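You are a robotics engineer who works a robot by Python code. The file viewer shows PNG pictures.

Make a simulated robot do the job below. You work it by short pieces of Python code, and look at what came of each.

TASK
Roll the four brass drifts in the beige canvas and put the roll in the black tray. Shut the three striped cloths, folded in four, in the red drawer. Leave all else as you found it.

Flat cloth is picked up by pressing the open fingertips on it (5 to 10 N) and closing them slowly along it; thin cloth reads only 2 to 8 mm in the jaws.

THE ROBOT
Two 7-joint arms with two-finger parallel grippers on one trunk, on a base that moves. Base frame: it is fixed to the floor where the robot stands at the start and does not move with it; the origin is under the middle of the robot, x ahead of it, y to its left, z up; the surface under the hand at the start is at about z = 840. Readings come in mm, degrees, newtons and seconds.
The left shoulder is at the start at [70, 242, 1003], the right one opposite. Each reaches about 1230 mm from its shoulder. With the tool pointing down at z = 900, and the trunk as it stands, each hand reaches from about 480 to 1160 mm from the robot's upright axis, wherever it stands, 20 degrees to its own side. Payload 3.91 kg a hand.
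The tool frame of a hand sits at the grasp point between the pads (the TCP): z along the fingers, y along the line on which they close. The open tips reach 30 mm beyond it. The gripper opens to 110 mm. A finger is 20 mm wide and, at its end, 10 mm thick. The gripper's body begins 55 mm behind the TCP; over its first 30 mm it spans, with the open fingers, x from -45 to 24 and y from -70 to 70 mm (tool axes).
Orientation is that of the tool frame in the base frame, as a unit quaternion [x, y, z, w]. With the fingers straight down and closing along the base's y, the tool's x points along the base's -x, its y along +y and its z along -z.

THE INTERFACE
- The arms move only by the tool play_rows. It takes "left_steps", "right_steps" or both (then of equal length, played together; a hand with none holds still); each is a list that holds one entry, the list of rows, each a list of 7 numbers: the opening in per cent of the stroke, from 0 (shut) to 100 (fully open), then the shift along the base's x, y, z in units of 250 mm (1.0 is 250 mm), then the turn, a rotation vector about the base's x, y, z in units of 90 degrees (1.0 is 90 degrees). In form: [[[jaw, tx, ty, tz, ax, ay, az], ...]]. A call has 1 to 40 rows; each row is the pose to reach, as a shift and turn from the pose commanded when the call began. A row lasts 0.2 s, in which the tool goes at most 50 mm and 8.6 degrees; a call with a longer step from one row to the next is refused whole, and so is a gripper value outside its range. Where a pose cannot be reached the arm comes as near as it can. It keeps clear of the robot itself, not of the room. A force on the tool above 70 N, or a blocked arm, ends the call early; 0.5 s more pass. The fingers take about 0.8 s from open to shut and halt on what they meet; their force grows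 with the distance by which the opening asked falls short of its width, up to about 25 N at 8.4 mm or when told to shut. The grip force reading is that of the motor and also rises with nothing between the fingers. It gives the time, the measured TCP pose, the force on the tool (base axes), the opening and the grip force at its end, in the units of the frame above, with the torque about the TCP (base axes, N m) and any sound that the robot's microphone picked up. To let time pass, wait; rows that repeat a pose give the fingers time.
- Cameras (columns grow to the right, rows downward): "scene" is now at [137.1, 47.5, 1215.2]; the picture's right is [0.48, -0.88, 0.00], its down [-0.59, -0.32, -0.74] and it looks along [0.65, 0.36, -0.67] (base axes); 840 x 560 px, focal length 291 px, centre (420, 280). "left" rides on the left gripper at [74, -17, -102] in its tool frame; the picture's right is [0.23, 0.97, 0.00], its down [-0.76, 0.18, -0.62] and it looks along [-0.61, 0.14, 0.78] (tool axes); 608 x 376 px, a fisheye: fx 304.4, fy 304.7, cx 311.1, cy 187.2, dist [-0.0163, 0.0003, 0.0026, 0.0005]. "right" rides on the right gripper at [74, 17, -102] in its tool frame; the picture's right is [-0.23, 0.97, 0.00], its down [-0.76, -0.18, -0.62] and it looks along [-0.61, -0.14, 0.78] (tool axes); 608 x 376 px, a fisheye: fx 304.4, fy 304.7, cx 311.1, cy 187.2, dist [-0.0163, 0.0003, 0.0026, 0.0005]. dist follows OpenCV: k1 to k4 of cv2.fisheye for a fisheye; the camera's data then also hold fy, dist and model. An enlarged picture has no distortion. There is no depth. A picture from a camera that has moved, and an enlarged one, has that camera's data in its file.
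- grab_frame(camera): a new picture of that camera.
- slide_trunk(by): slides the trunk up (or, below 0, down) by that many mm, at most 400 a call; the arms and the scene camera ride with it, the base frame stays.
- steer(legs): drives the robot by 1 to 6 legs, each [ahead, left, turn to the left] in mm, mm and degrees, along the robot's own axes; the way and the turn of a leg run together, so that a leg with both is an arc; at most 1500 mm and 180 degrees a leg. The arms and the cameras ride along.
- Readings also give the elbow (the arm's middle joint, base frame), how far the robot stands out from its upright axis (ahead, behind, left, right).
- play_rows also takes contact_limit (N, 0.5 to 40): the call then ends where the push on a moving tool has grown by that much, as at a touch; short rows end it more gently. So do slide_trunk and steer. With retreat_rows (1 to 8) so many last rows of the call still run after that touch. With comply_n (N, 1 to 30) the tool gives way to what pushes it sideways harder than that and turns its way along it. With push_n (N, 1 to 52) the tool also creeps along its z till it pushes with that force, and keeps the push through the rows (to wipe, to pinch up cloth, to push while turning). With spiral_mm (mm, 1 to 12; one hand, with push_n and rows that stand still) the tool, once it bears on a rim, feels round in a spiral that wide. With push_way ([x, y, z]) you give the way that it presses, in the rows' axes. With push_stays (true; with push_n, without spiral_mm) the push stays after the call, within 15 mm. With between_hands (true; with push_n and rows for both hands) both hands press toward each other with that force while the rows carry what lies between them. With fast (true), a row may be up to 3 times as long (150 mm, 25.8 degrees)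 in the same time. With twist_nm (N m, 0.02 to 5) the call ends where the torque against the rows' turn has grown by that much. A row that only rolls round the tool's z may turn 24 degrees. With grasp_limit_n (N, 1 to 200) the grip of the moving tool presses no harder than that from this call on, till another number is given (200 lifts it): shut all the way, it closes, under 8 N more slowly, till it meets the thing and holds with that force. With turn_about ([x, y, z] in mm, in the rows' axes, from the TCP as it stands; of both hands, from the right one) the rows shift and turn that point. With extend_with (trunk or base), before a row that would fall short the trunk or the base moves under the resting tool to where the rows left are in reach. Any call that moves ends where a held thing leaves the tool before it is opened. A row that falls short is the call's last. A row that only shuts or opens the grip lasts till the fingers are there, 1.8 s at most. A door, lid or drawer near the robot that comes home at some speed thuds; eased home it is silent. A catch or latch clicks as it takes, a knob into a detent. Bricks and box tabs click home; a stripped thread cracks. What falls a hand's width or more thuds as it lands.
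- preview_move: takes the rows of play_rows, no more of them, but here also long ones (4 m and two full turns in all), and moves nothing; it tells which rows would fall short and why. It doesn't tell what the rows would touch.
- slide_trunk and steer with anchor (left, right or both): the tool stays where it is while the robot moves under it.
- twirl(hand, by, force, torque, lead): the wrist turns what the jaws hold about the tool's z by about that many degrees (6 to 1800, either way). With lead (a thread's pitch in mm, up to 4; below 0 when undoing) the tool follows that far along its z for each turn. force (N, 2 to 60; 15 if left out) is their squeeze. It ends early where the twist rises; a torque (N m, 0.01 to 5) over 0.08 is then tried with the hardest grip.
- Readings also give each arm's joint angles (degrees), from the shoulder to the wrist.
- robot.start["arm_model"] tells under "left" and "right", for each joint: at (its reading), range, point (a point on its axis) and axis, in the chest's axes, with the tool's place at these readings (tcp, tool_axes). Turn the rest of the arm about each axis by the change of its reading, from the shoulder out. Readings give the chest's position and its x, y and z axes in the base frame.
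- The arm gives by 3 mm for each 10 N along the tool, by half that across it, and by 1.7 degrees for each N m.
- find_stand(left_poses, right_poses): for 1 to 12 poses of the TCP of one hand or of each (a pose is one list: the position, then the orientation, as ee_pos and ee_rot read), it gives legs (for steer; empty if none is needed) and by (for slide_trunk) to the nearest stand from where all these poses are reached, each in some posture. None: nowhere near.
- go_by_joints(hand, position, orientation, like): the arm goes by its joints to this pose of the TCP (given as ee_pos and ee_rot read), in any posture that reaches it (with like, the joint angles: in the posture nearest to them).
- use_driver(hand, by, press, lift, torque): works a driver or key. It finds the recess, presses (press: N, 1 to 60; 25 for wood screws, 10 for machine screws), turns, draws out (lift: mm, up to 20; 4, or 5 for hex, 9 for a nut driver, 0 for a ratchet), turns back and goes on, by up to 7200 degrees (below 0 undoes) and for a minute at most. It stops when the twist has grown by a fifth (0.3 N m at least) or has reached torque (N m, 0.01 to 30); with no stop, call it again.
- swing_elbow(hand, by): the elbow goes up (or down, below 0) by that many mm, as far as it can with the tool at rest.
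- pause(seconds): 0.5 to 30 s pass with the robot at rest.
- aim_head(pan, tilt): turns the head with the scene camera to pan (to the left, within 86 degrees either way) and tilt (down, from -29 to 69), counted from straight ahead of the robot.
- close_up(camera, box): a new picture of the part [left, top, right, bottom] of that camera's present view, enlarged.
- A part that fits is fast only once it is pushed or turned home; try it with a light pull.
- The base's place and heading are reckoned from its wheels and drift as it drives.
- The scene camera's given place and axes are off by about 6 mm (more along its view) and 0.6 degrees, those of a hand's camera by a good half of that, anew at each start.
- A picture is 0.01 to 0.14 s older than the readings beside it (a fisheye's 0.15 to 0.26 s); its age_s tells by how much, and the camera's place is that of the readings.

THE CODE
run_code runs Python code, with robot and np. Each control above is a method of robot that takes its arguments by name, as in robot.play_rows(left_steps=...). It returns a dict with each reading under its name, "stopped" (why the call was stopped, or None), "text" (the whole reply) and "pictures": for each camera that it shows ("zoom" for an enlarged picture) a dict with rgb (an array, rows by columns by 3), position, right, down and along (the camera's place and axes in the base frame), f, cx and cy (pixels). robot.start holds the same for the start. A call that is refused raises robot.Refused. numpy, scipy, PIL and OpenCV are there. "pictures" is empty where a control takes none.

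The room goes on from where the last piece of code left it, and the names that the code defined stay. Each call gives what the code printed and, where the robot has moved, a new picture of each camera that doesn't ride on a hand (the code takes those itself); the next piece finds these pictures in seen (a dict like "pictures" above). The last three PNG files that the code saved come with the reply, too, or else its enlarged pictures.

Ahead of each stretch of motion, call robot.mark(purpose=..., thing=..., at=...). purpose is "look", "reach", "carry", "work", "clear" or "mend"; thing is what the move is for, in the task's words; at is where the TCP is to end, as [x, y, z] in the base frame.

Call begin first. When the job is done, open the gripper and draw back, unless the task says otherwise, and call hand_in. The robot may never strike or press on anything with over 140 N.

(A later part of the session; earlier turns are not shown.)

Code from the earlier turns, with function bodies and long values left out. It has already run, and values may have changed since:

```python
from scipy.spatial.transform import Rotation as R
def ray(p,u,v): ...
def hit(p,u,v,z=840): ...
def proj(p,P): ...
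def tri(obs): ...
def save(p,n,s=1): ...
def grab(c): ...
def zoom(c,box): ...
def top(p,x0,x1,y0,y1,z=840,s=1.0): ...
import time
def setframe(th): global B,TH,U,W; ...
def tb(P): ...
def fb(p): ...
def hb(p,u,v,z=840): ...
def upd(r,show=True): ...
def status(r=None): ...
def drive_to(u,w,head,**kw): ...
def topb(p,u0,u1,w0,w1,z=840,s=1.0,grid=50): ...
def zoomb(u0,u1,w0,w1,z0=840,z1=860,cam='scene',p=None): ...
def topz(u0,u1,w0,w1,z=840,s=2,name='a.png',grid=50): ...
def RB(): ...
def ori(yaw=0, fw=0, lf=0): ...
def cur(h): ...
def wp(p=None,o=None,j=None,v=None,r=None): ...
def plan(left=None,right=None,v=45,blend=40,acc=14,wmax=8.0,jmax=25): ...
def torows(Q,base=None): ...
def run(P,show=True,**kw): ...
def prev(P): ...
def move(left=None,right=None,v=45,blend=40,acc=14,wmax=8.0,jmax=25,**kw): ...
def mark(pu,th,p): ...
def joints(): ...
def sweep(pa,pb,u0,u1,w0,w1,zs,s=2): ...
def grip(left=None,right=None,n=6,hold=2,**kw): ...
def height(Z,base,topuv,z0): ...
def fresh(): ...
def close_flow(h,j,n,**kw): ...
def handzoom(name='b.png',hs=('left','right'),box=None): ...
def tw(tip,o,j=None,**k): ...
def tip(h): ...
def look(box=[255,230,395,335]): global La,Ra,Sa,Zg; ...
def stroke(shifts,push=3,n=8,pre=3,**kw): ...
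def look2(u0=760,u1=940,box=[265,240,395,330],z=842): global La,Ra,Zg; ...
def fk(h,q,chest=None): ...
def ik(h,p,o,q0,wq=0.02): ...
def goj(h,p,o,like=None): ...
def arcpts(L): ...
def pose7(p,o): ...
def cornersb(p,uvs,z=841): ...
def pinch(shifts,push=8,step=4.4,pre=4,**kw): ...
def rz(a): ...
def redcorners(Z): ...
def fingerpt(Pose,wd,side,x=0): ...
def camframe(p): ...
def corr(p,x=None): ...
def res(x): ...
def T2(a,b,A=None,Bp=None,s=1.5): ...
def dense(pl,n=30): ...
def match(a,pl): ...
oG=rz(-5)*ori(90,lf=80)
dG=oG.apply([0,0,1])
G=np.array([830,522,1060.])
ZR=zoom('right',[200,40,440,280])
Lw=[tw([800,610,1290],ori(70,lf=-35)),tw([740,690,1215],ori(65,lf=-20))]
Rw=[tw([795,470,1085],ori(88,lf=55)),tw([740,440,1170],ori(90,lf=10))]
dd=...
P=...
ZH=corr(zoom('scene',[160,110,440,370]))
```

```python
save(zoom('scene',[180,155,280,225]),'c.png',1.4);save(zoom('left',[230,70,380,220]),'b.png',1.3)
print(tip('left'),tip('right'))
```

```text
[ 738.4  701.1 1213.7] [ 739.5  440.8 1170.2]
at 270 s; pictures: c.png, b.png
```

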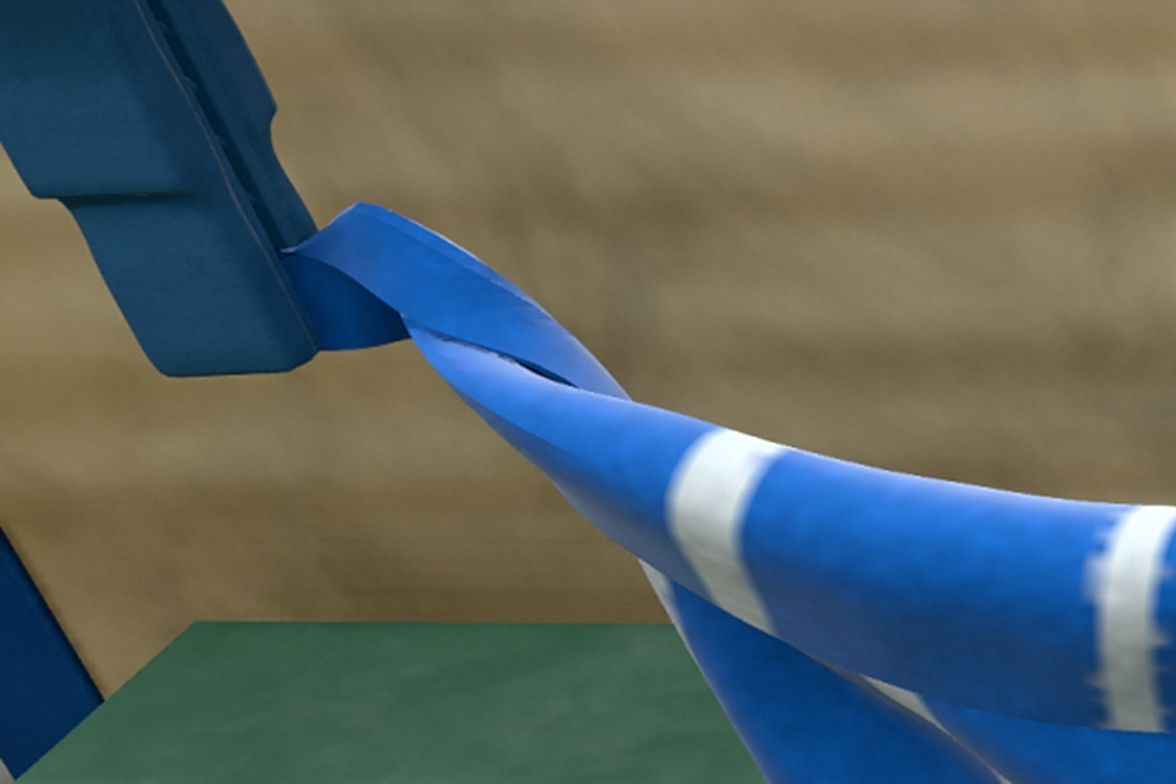

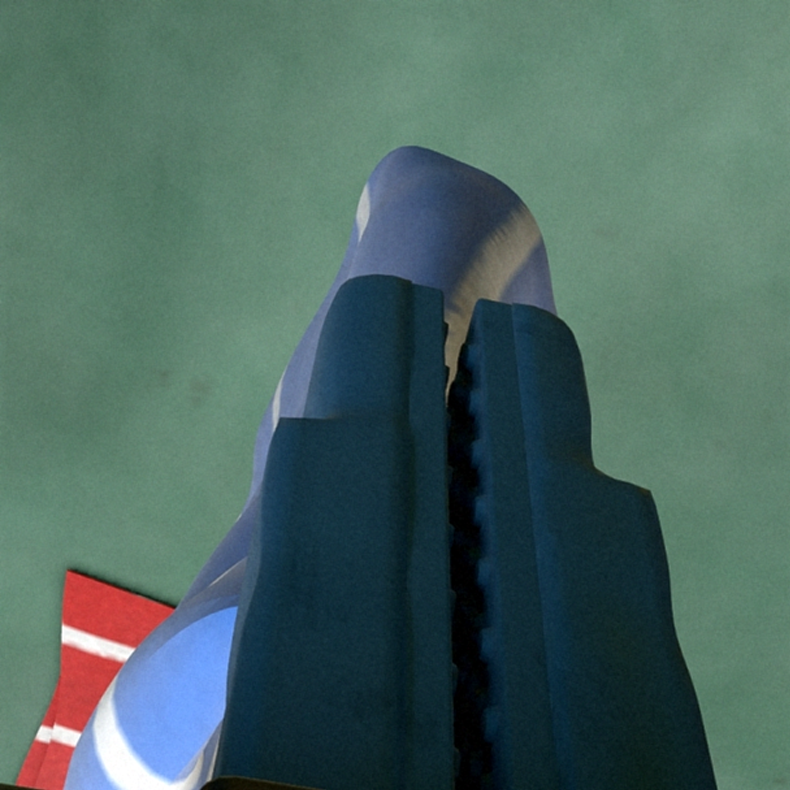

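```python
P=plan(left=[tw([850,712,1200],ori(-90,fw=-35)),tw([965,716,1160],ori(-90,fw=-45))],right=[tw([850,442,1150],ori(90)),tw([965,442,1105],ori(90))],v=25,blend=40,wmax=6);prev(P)
r=run(P);joints();time.sleep(1.5)
ZH=corr(zoom('scene',[220,110,420,310]));save(ZH,'c.png',1.5);save(np.hstack([grab('left')['rgb'],grab('right')['rgb']]),'b.png')
```

```text
14 rows: left hand would fall short: row 13, 14 (row 13: joint 3, 6 at its end (1 is at the shoulder); short by 8.0 mm and 1.0 degrees; another posture of the arm reaches the last pose; with extend_with the robot looks for a place from which the rows are in reach)
t=273.4 l: p[ 973.3  713.3 1184.3] F[-1.1 -0.1  0.9] w1.8 g25.5 | r: p[ 960.5  441.  1136.7] F[-0.4 -0.1  0.3] w3.2 g3.5 |  
   >> left hand out of reach, approached as far as the arm can: row 13 (row 13: joint 3, 6 at its end (1 is at the shoulder); short by 8.0 mm and 1.0 degrees) / left joints allow a turn about the tool's z of: [90.0, -240.0] / right joints allow a turn about the tool's z of: [220.0, -140.0]
left [122.3, 27.8, -146.6, 63.2, 145.7, -114.2, -75.3] elbow [ 611.3  804.4 1458. ]
right [106.6, 11.9, -102.1, 78.4, 107.1, -84.6, -26.6] elbow [ 688.    8. 1369.]
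at 275 s; pictures: scene, c.png, b.png
```

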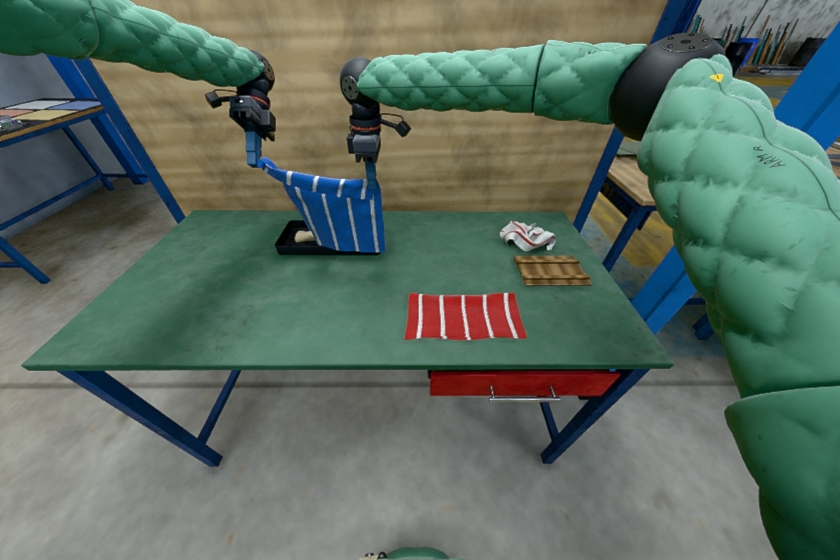

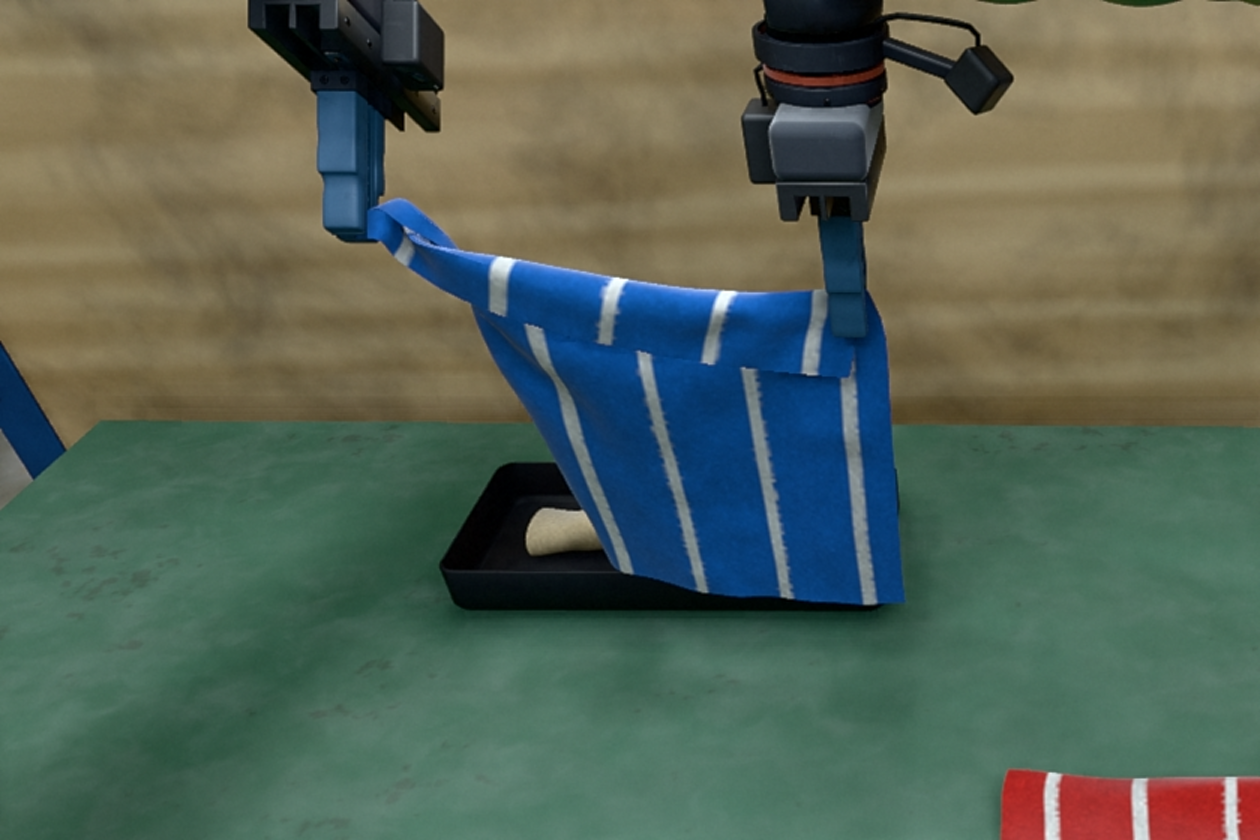

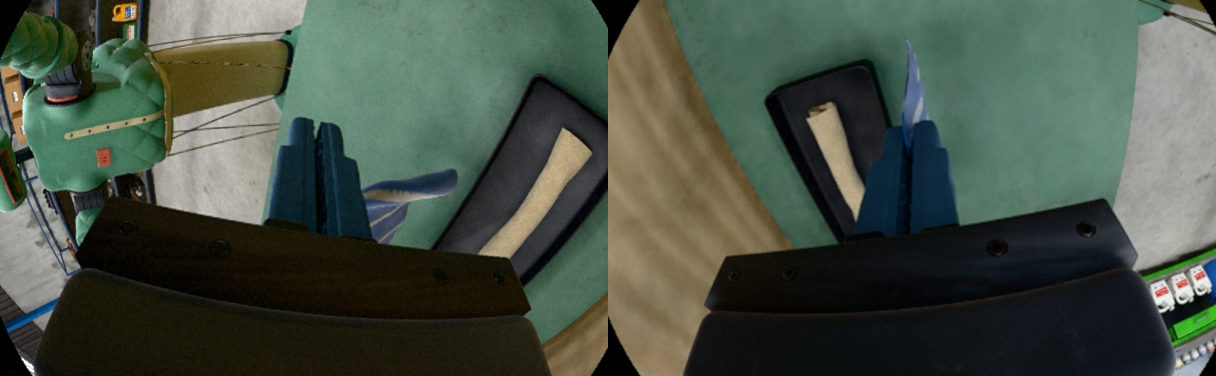

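```python
P=plan(left=[tw([950,730,1135],ori(-90,fw=-38))],right=[tw([955,441,1082],ori(90))],v=10,wmax=6);prev(P)
r=run(P);joints();time.sleep(1.5)
ZH=corr(zoom('scene',[220,110,420,310]));save(ZH,'c.png',1.5);save(np.hstack([grab('left')['rgb'],grab('right')['rgb']]),'b.png')
```

```text
5 rows: every row is in reach
t=277.4 l: p[ 967.6  731.2 1159.1] F[-1.3 -0.5  0.8] w1.8 g24.5 | r: p[ 953.7  442.2 1112.5] F[-0.4  0.3  0.4] w3.2 g3.5 |  
   >> left joints allow a turn about the tool's z of: [100.0, -240.0] / right joints allow a turn about the tool's z of: [220.0, -140.0]
left [119.6, 34.3, -137.0, 67.1, 136.3, -110.9, -70.8] elbow [ 597.   855.5 1428. ]
right [105.5, 12.1, -102.9, 79.9, 106.0, -83.3, -25.5] elbow [ 690.9    6.9 1359. ]
at 278 s; pictures: scene, c.png, b.png
```

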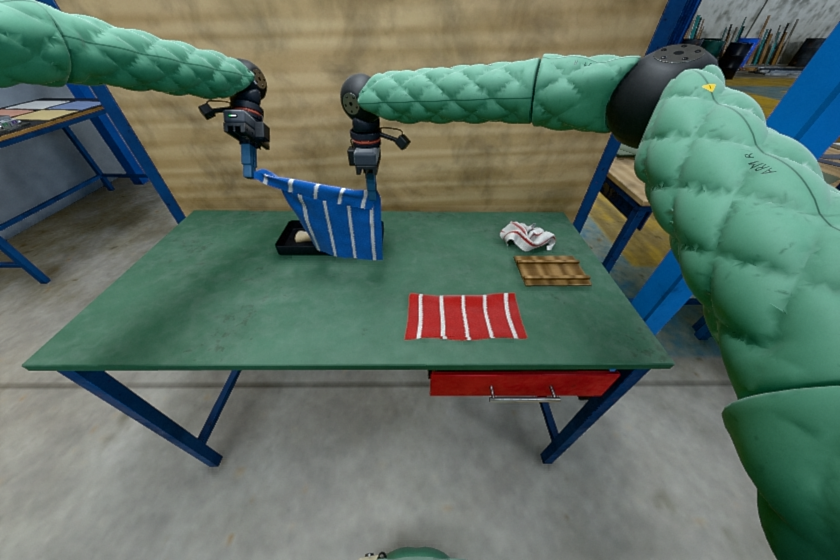

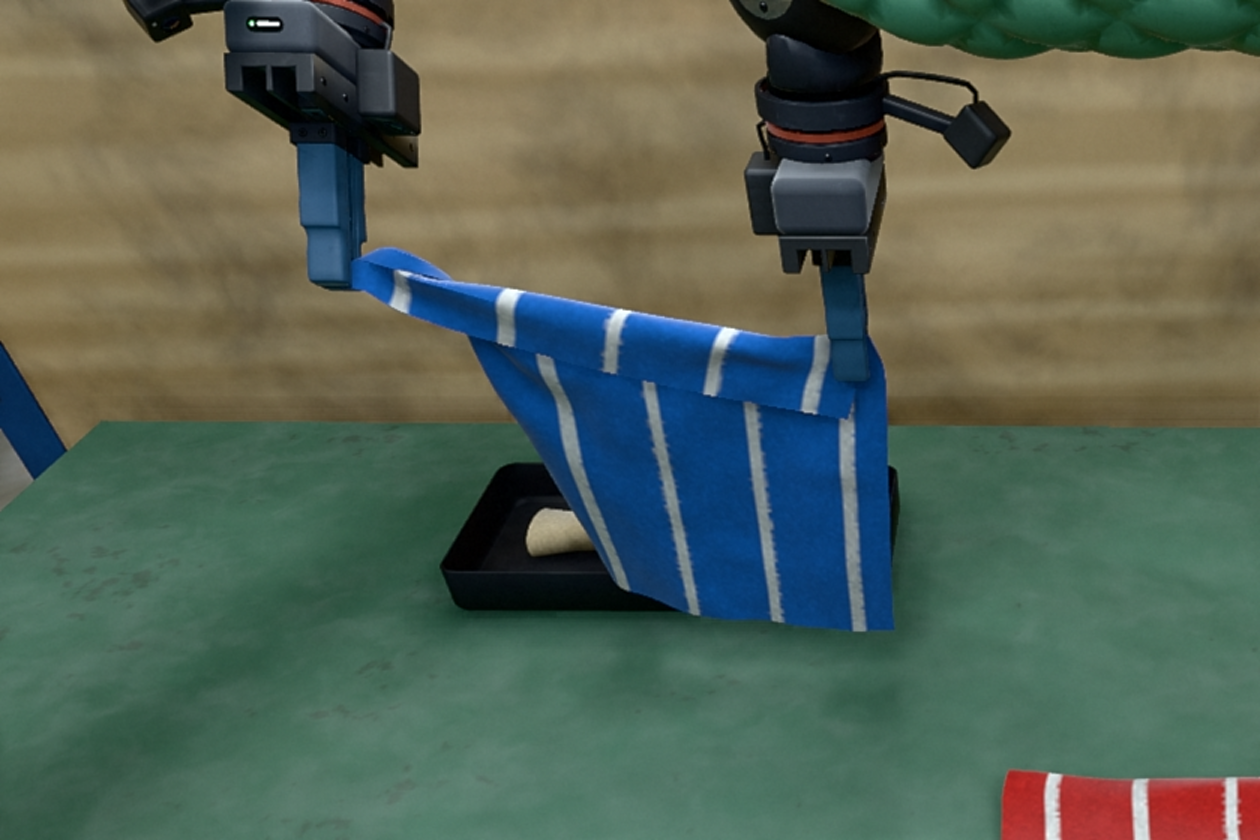

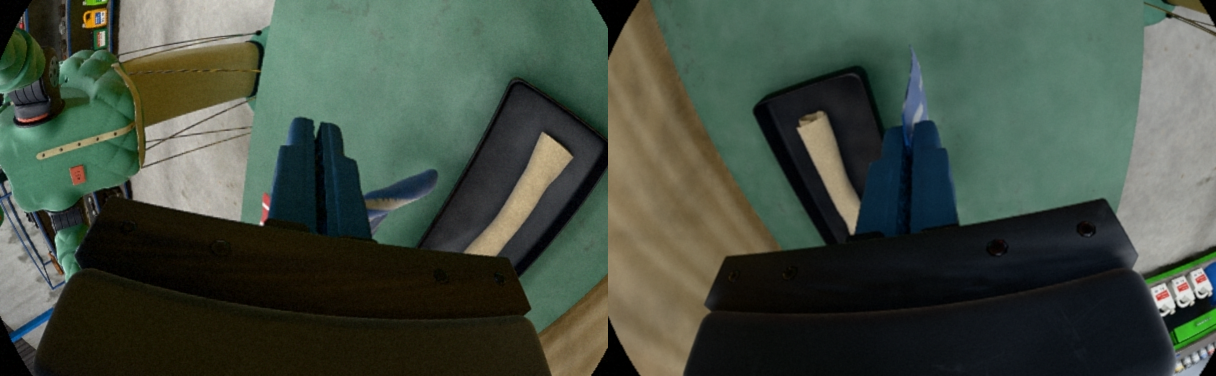

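```python
LP=[(935,795,1115,-36),(928,800,1088,-34),(915,765,1068,-32),(890,730,1045,-30),(800,724,955,-25),(700,724,866,-15)]
offs=[(3,-290,-53),(3,-290,-53),(8,-290,-52),(14,-290,-50),(36,-290,-38),(52,-290,-8)]
Lw=[tw([u,w,z],ori(-90,fw=a)) for u,w,z,a in LP]
Rw=[tw(np.array(p[:3])+o,ori(90,fw=a)) for p,o,a in zip(LP,offs,(0,0,0,4,18,32))]
P=plan(left=Lw[:4],right=Rw[:4],v=16,blend=20,wmax=6);prev(P)
r=run(P);time.sleep(1)
ZH=corr(zoom('scene',[200,130,420,330]));save(ZH,'c.png',1.5);save(np.hstack([grab('left')['rgb'],grab('right')['rgb']]),'b.png')
```

```text
13 rows: every row is in reach
t=281.0 l: p[ 904.7  730.4 1071.4] F[-0.9 -0.2  0.4] w1.8 g24.8 | r: p[ 902.1  439.4 1024.5] F[-0.5  0.5  0.3] w3.2 g3.8 |  
   >> left joints allow a turn about the tool's z of: [110.0, -240.0] / right joints allow a turn about the tool's z of: [210.0, -150.0]
at 281 s; pictures: scene, c.png, b.png
```

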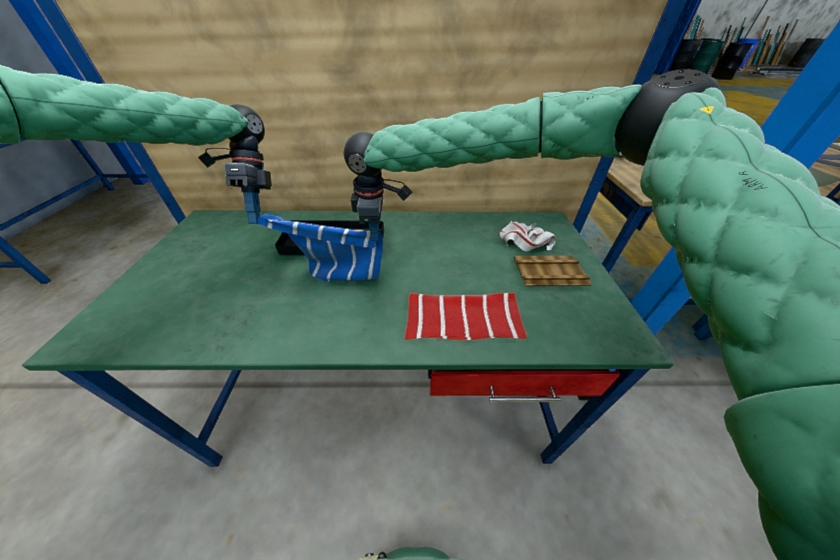

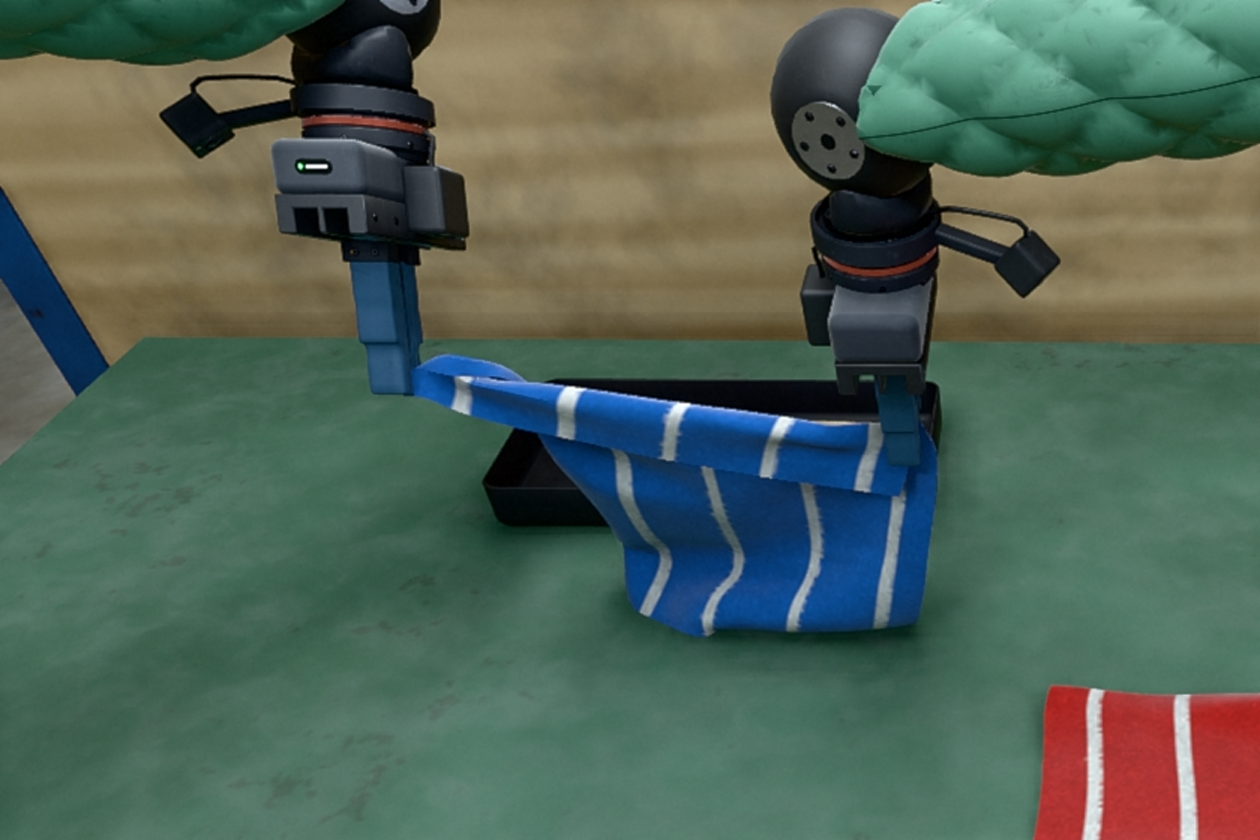

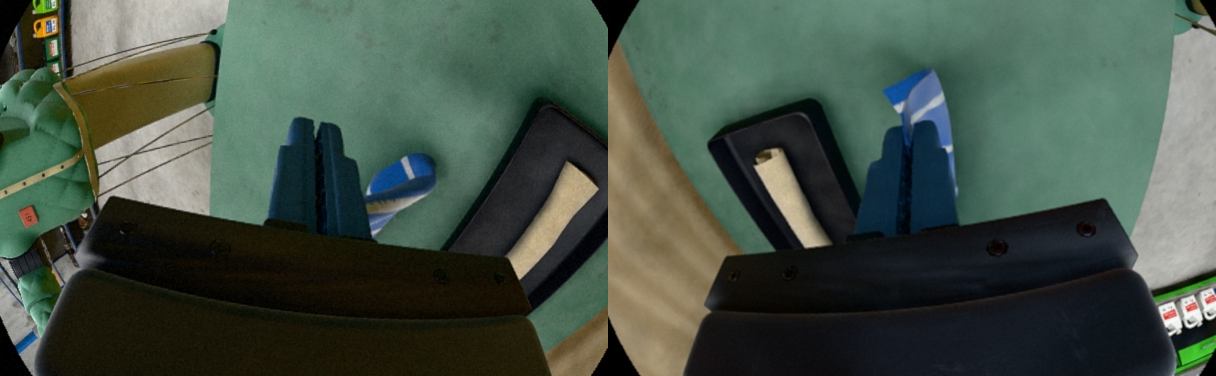

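```python
P=plan(left=Lw[4:],right=Rw[4:],v=20,blend=30,wmax=6);prev(P)
r=run(P);time.sleep(0.6);print(tip('left'),tip('right'))
ZH=corr(zoom('scene',[200,220,420,370]));save(ZH,'c.png',1.5);save(np.hstack([grab('left')['rgb'],grab('right')['rgb']]),'b.png')
```

```text
15 rows: every row is in reach
t=285.3 l: p[707.5 723.3 895.2] F[-0.3  0.1 -0.1] w1.8 g25.3 | r: p[735.9 434.1 884.3] F[-0.3 -0.1  0.3] w3.2 g3.7 |  
   >> left joints allow a turn about the tool's z of: [130.0, -210.0] / right joints allow a turn about the tool's z of: [230.0, -220.0]
[699.9 723.2 866.2] [751.7 434.1 858.8]
at 285 s; pictures: scene, c.png, b.png
```

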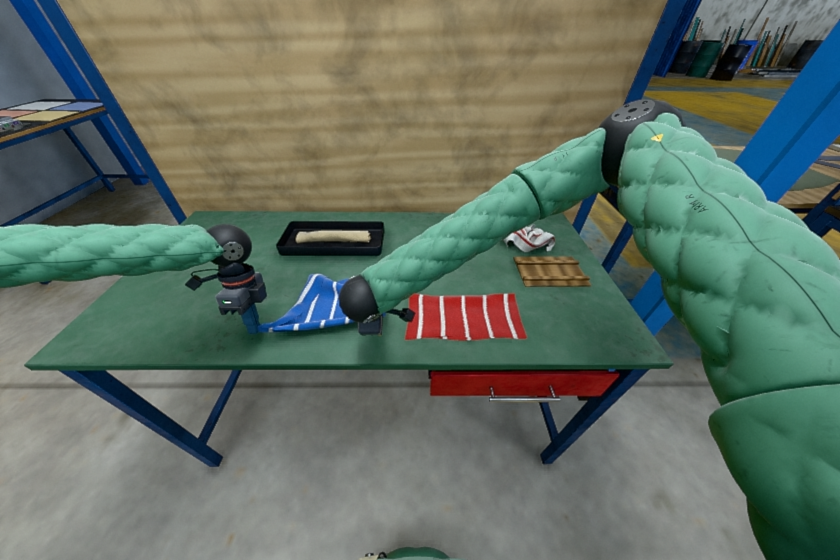

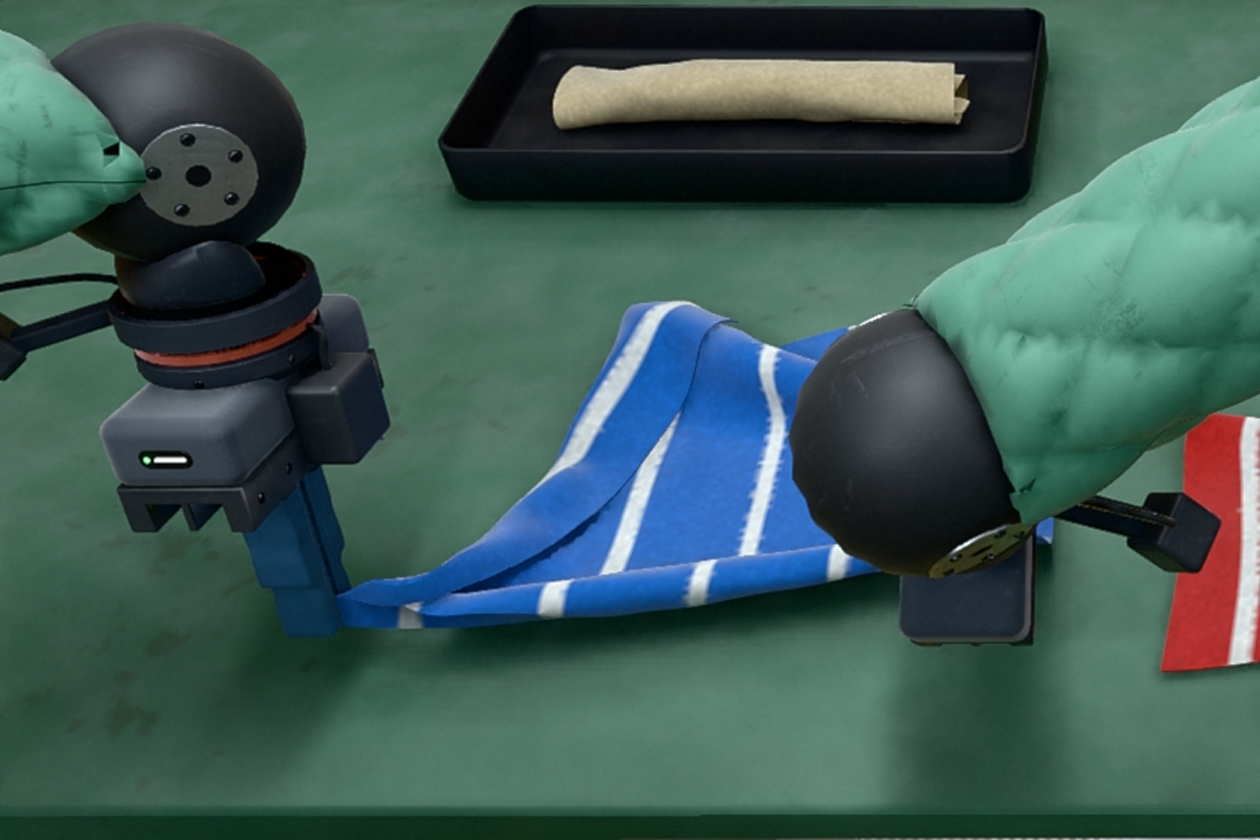

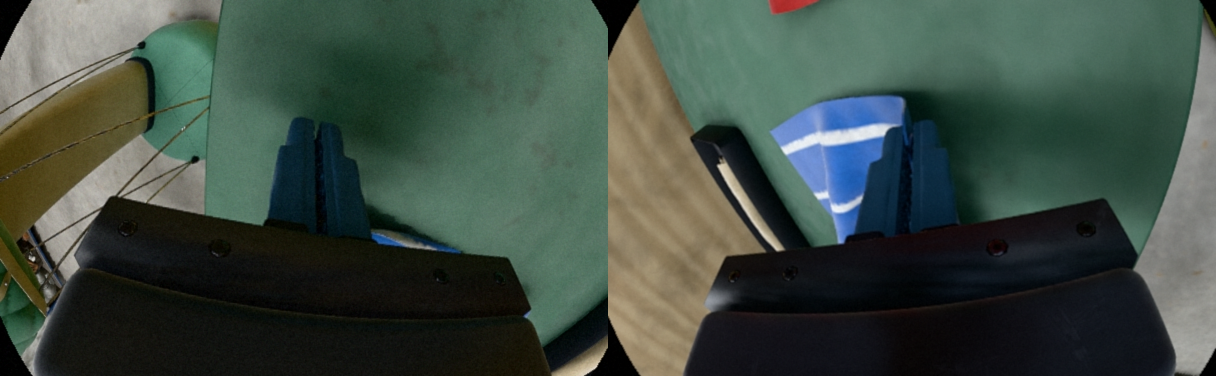

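```python
mark('clear','blue striped cloth',[720,580,910])
r=move(left=[tw([700,724,868],ori(-90,fw=-15),20)],right=[tw([749,434,863],ori(90,fw=32),22)],jmax=10)
mark('reach','blue striped cloth',[940,600,890])
r=move(left=[tw([698,740,900],ori(-90,fw=-10),24,v=15,r=10),wp([800,735,985],ori(-90),30),wp([915,660,985],ori(-90),30)],
       right=[tw([726,434,895],ori(90,fw=32),24,v=15,r=10),wp([740,420,985],ori(90,fw=10),40),wp([820,400,985],ori(90),40)],blend=40)
joints();fresh();La=grab('left');Ra=grab('right');ZH=corr(zoom('scene',[230,240,410,360]));save(ZH,'c.png',1.5);save(La,'b.png',1.6)
save(topb(ZH,650,1020,380,780,z=843,s=2.5,grid=20),'a.png')
```

```text
t=291.7 l: p[708.5 723.8 896.5] F[-0.5  0.2  0.1] w19.0 g0.1 | r: p[733.7 433.9 888.7] F[-0.3 -0.2  0.1] w21.1 g0.0 |  
   >> left joints allow a turn about the tool's z of: [130.0, -210.0] / right joints allow a turn about the tool's z of: [230.0, -220.0]
t=294.5 l: p[915.3 660.3 985.2] F[-0.  -0.3 -0.1] w30.0 g0.0 | r: p[819.1 399.5 984.3] F[-0.4 -0.2  0.2] w38.2 g0.1 |  
   >> left joints allow a turn about the tool's z of: [120.0, -220.0] / right joints allow a turn about the tool's z of: [200.0, -160.0]
left [106.7, 51.4, -117.2, 99.5, 97.6, -74.7, -44.8] elbow [ 537.1  973.4 1312. ]
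right [102.8, 19.9, -109.7, 103.3, 97.8, -72.2, -10.6] elbow [ 681.   -66.2 1326. ]
at 294 s; pictures: scene, c.png, b.png, a.png
```

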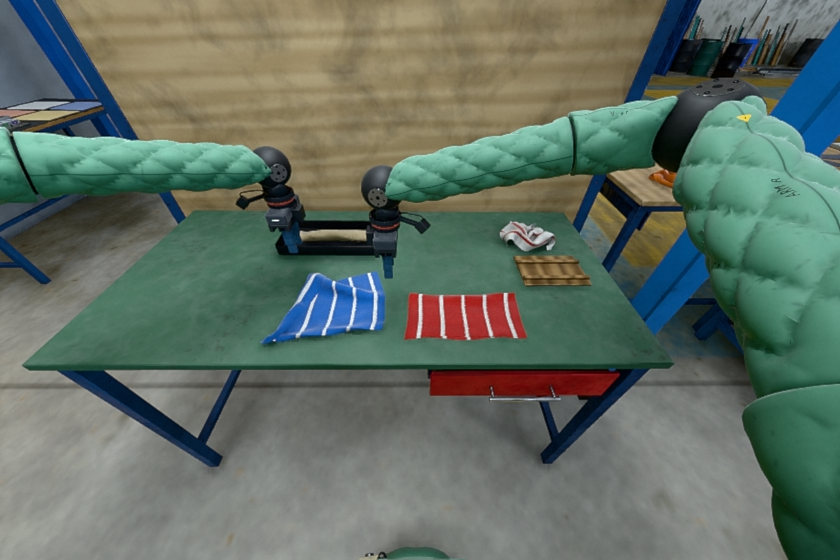

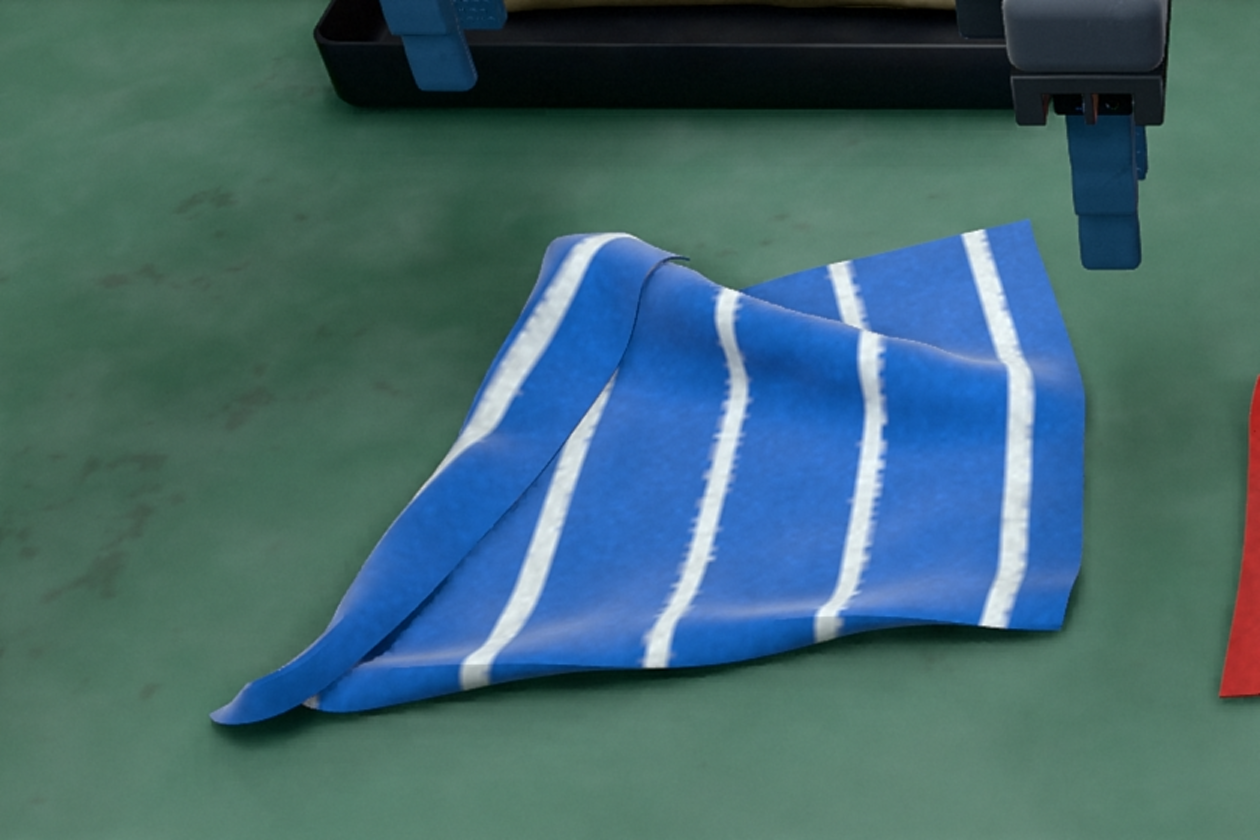

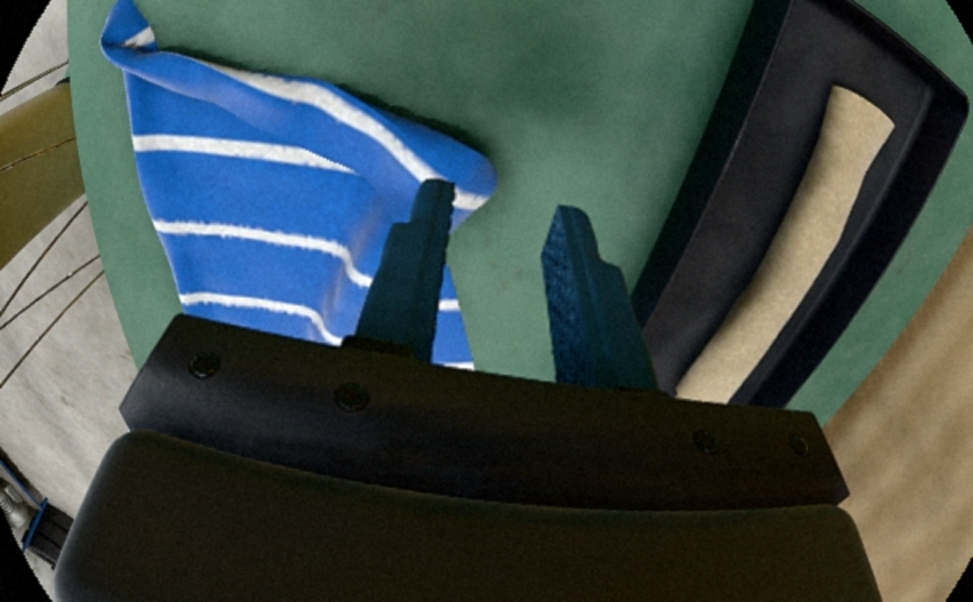

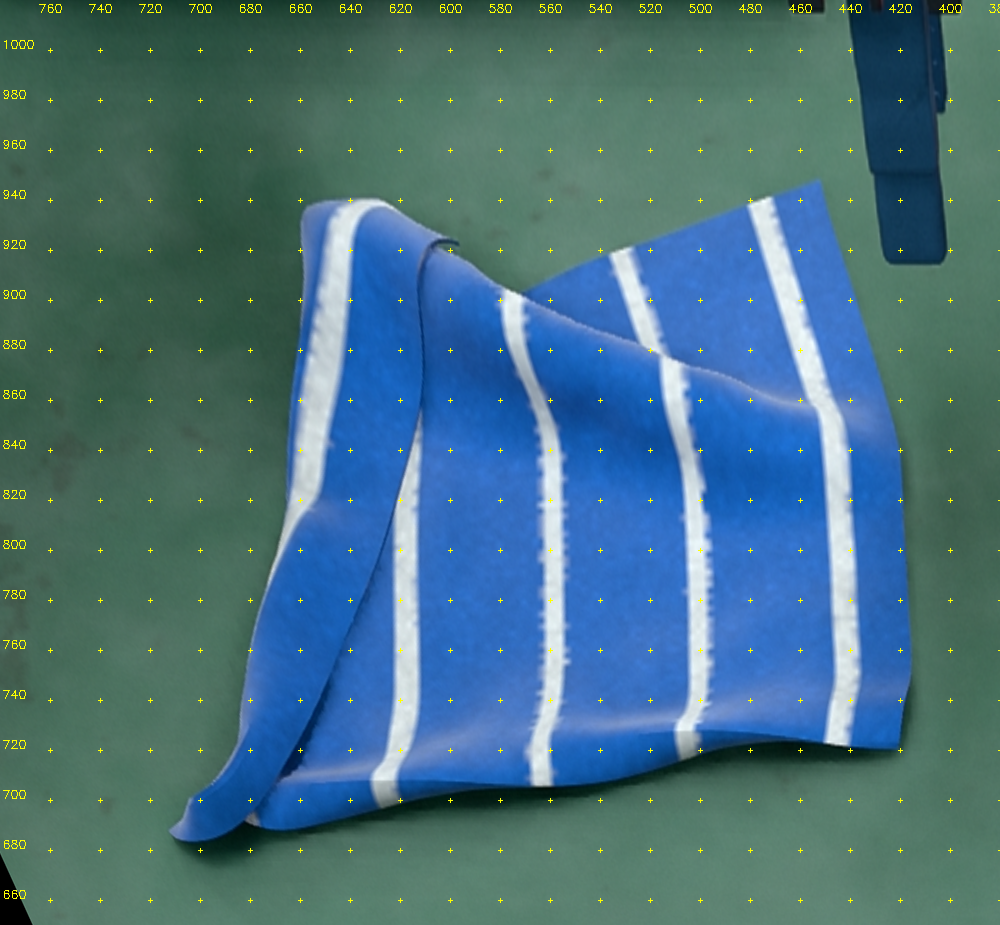

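```python
ZH=corr(zoom('scene',[295,262,355,302]));save(ZH,'c.png',1.5)
ZL=zoom('left',[200,50,360,230]);save(ZL,'b.png',1.5)
uv=proj(Ra,fb([900,590,865]));print(uv);save(Ra,'a.png',1.6)
```

```text
[280.  255.5]
at 294 s; pictures: c.png, b.png, a.png
```

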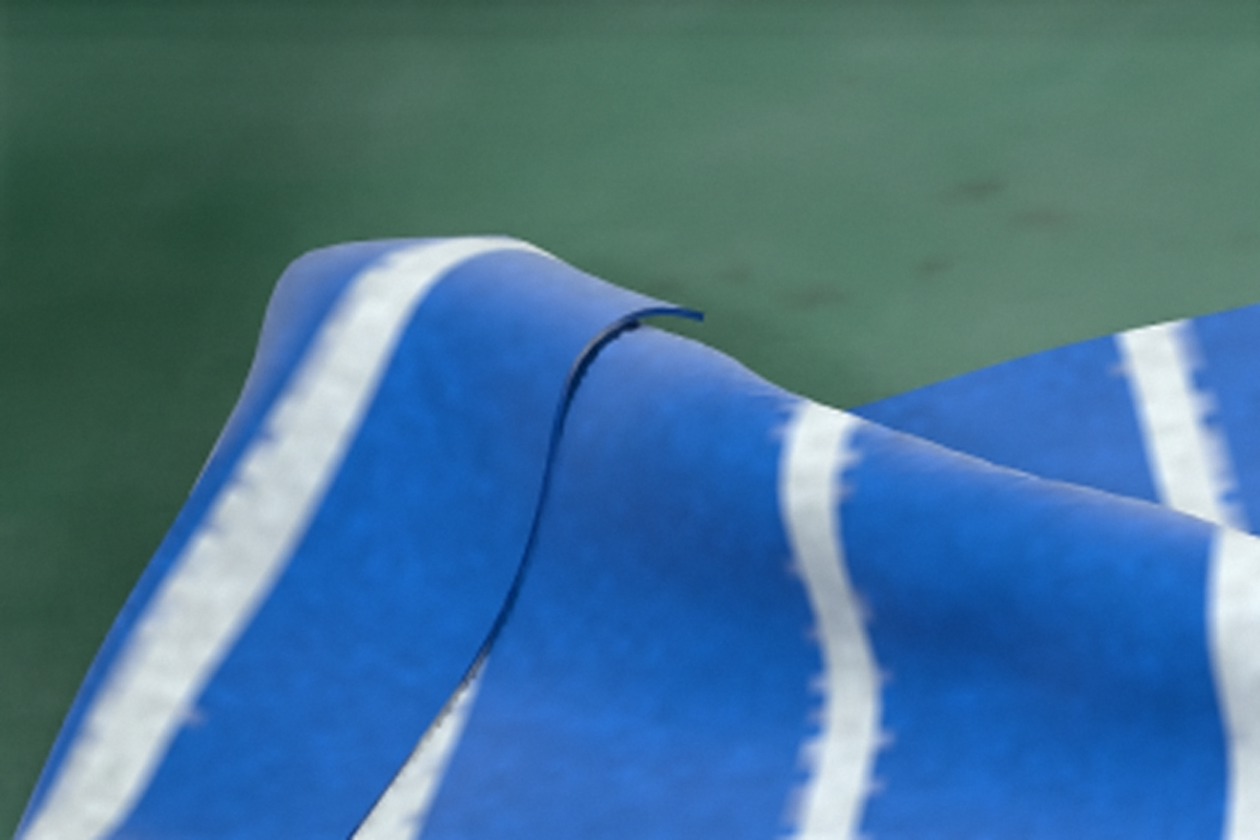

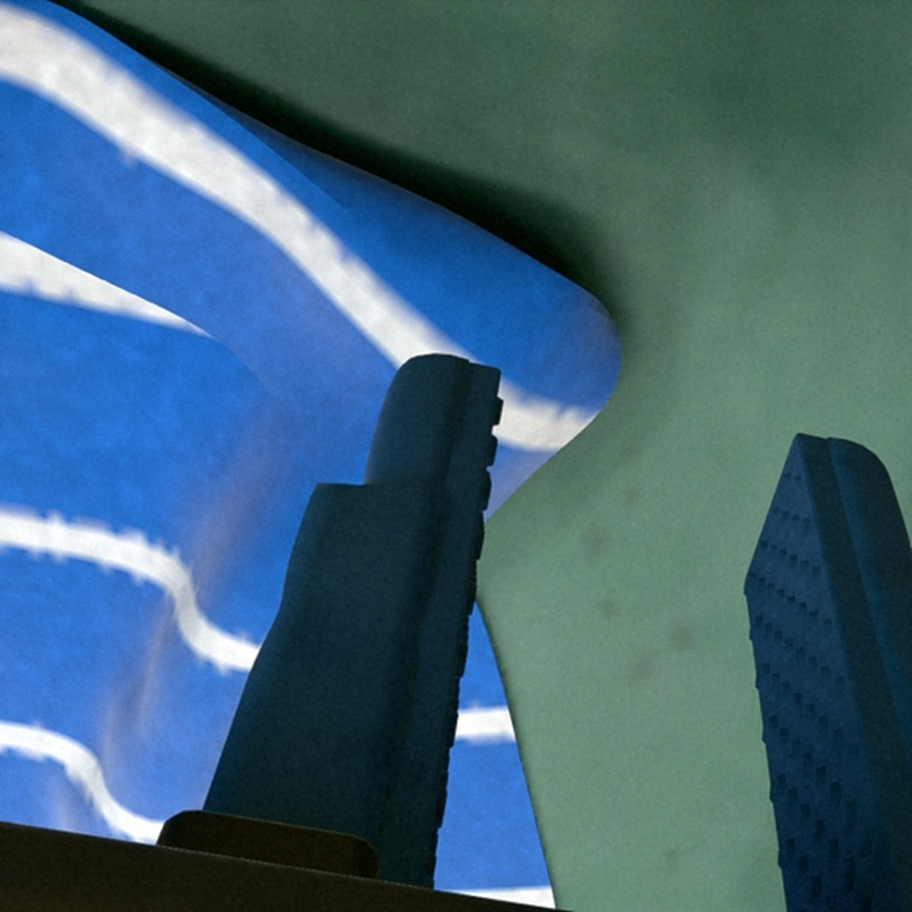

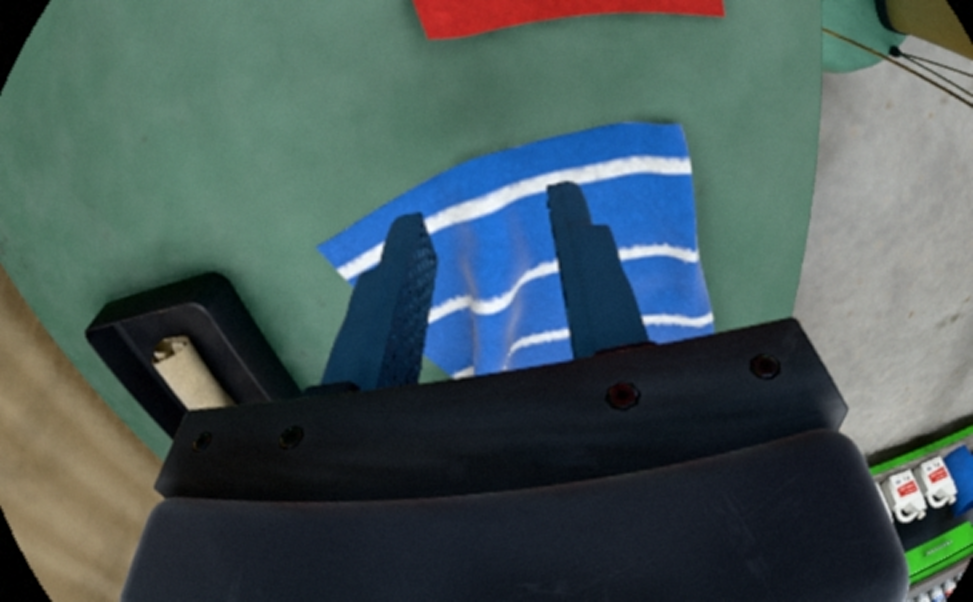

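```python
def matchg(a,pl,A,Bp,s=1.5):
    c=[T2(a,b,A,Bp,s) for b in dense(pl)];i=int(np.argmin([x[1] for x in c]));return c[i]
print('stripe end',T2((535,245),(572,432),ZH,ZL))
print('stripe/edge x',T2((484,655),(205,334),ZH,ZL))
for a in[(470,243),(420,275),(370,330),(250,510)]: print('stripe1',a,matchg(a,[(572,432),(530,425),(490,400),(410,355),(330,275),(240,190),(100,90),(0,30)],ZH,ZL))
for a in[(825,410),(812,470),(830,580),(850,700)]: print('stripe3',a,matchg(a,[(0,530),(90,540),(160,565),(185,600),(205,640),(255,660)],ZH,ZL))
print('B ray',[hb(ZH,704/1.5,317/1.5,z) for z in(850,856,862,868,874)])
print('edge in L',[hb(ZL,500/1.5,508/1.5,z) for z in(850,856,862,868,874)])
print('nose',[hb(ZL,620/1.5,360/1.5,z) for z in(845,855,865)])
print('farpanel',[hb(ZL,480/1.5,600/1.5,z) for z in(842,)],hb(ZL,550/1.5,890/1.5,842))
```

```text
stripe end (array([916.3, 616.7, 860.3]), 2.0)
stripe/edge x (array([848.2, 612.5, 845.7]), 3.3)
stripe1 (470, 243) (array([911.4, 621.7, 866.9]), 0.0)
stripe1 (420, 275) (array([901.2, 625.4, 870. ]), 0.1)
stripe1 (370, 330) (array([889.9, 629.5, 870. ]), 0.1)
stripe1 (250, 510) (array([864.1, 641.6, 860.4]), 0.1)
stripe3 (825, 410) (array([865.7, 563.3, 874.7]), 2.0)
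stripe3 (812, 470) (array([860.3, 563.2, 870.9]), 0.0)
stripe3 (830, 580) (array([850.1, 560.9, 860.2]), 0.0)
stripe3 (850, 700) (array([841.8, 559.2, 845.8]), 0.0)
B ray [array([914.3, 593.1, 850. ]), array([907.7, 590.5, 856. ]), array([901. , 587.9, 862. ]), array([894.3, 585.3, 868. ]), array([887.6, 582.7, 874. ])]
edge in L [array([905.3, 594. , 850. ]), array([905.1, 597.5, 856. ]), array([904.9, 601. , 862. ]), array([904.8, 604.5, 868. ]), array([904.6, 608. , 874. ])]
nose [array([921.9, 627.2, 845. ]), array([920.9, 631.6, 855. ]), array([919.9, 636. , 865. ])]
farpanel [array([905.2, 566.2, 842. ])] [936.6 483.3 842. ]
at 294 s; pictures: none, as the robot has not moved
```

```python
P=plan(left=[wp([930,520,960],ori(-150),36),wp([922,468,905],ori(-161),36)],right=[wp([745,430,955],ori(15),36),wp([738,439,905],ori(0),36)],blend=40);prev(P)
mark('reach','blue striped cloth',[830,452,873])
r=run(P);joints();fresh();La=grab('left');Ra=grab('right')
save(np.hstack([topb(La,860,980,400,540,z=842,s=4.5,grid=10),topb(Ra,690,810,380,520,z=844,s=4.5,grid=10)]),'a.png')
save(np.hstack([La['rgb'],Ra['rgb']]),'b.png')
```

```text
15 rows: every row is in reach
t=298.0 l: p[921.4 467.6 904.6] F[-0.6 -0.2 -0.2] w36.0 g0.1 | r: p[738.1 439.5 905. ] F[-0.5  0.1  0.4] w35.1 g0.0 |  
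   >> left joints allow a turn about the tool's z of: [70.0, -280.0] / right joints allow a turn about the tool's z of: [80.0, -260.0]
left [97.6, 35.4, -113.6, 96.5, 93.8, -69.9, -101.0] elbow [ 641.6  855.1 1269.9]
right [102.2, 13.8, -116.7, 109.2, 93.3, -64.0, 91.7] elbow [ 696.6  -12.2 1320. ]
at 298 s; pictures: scene, a.png, b.png
```

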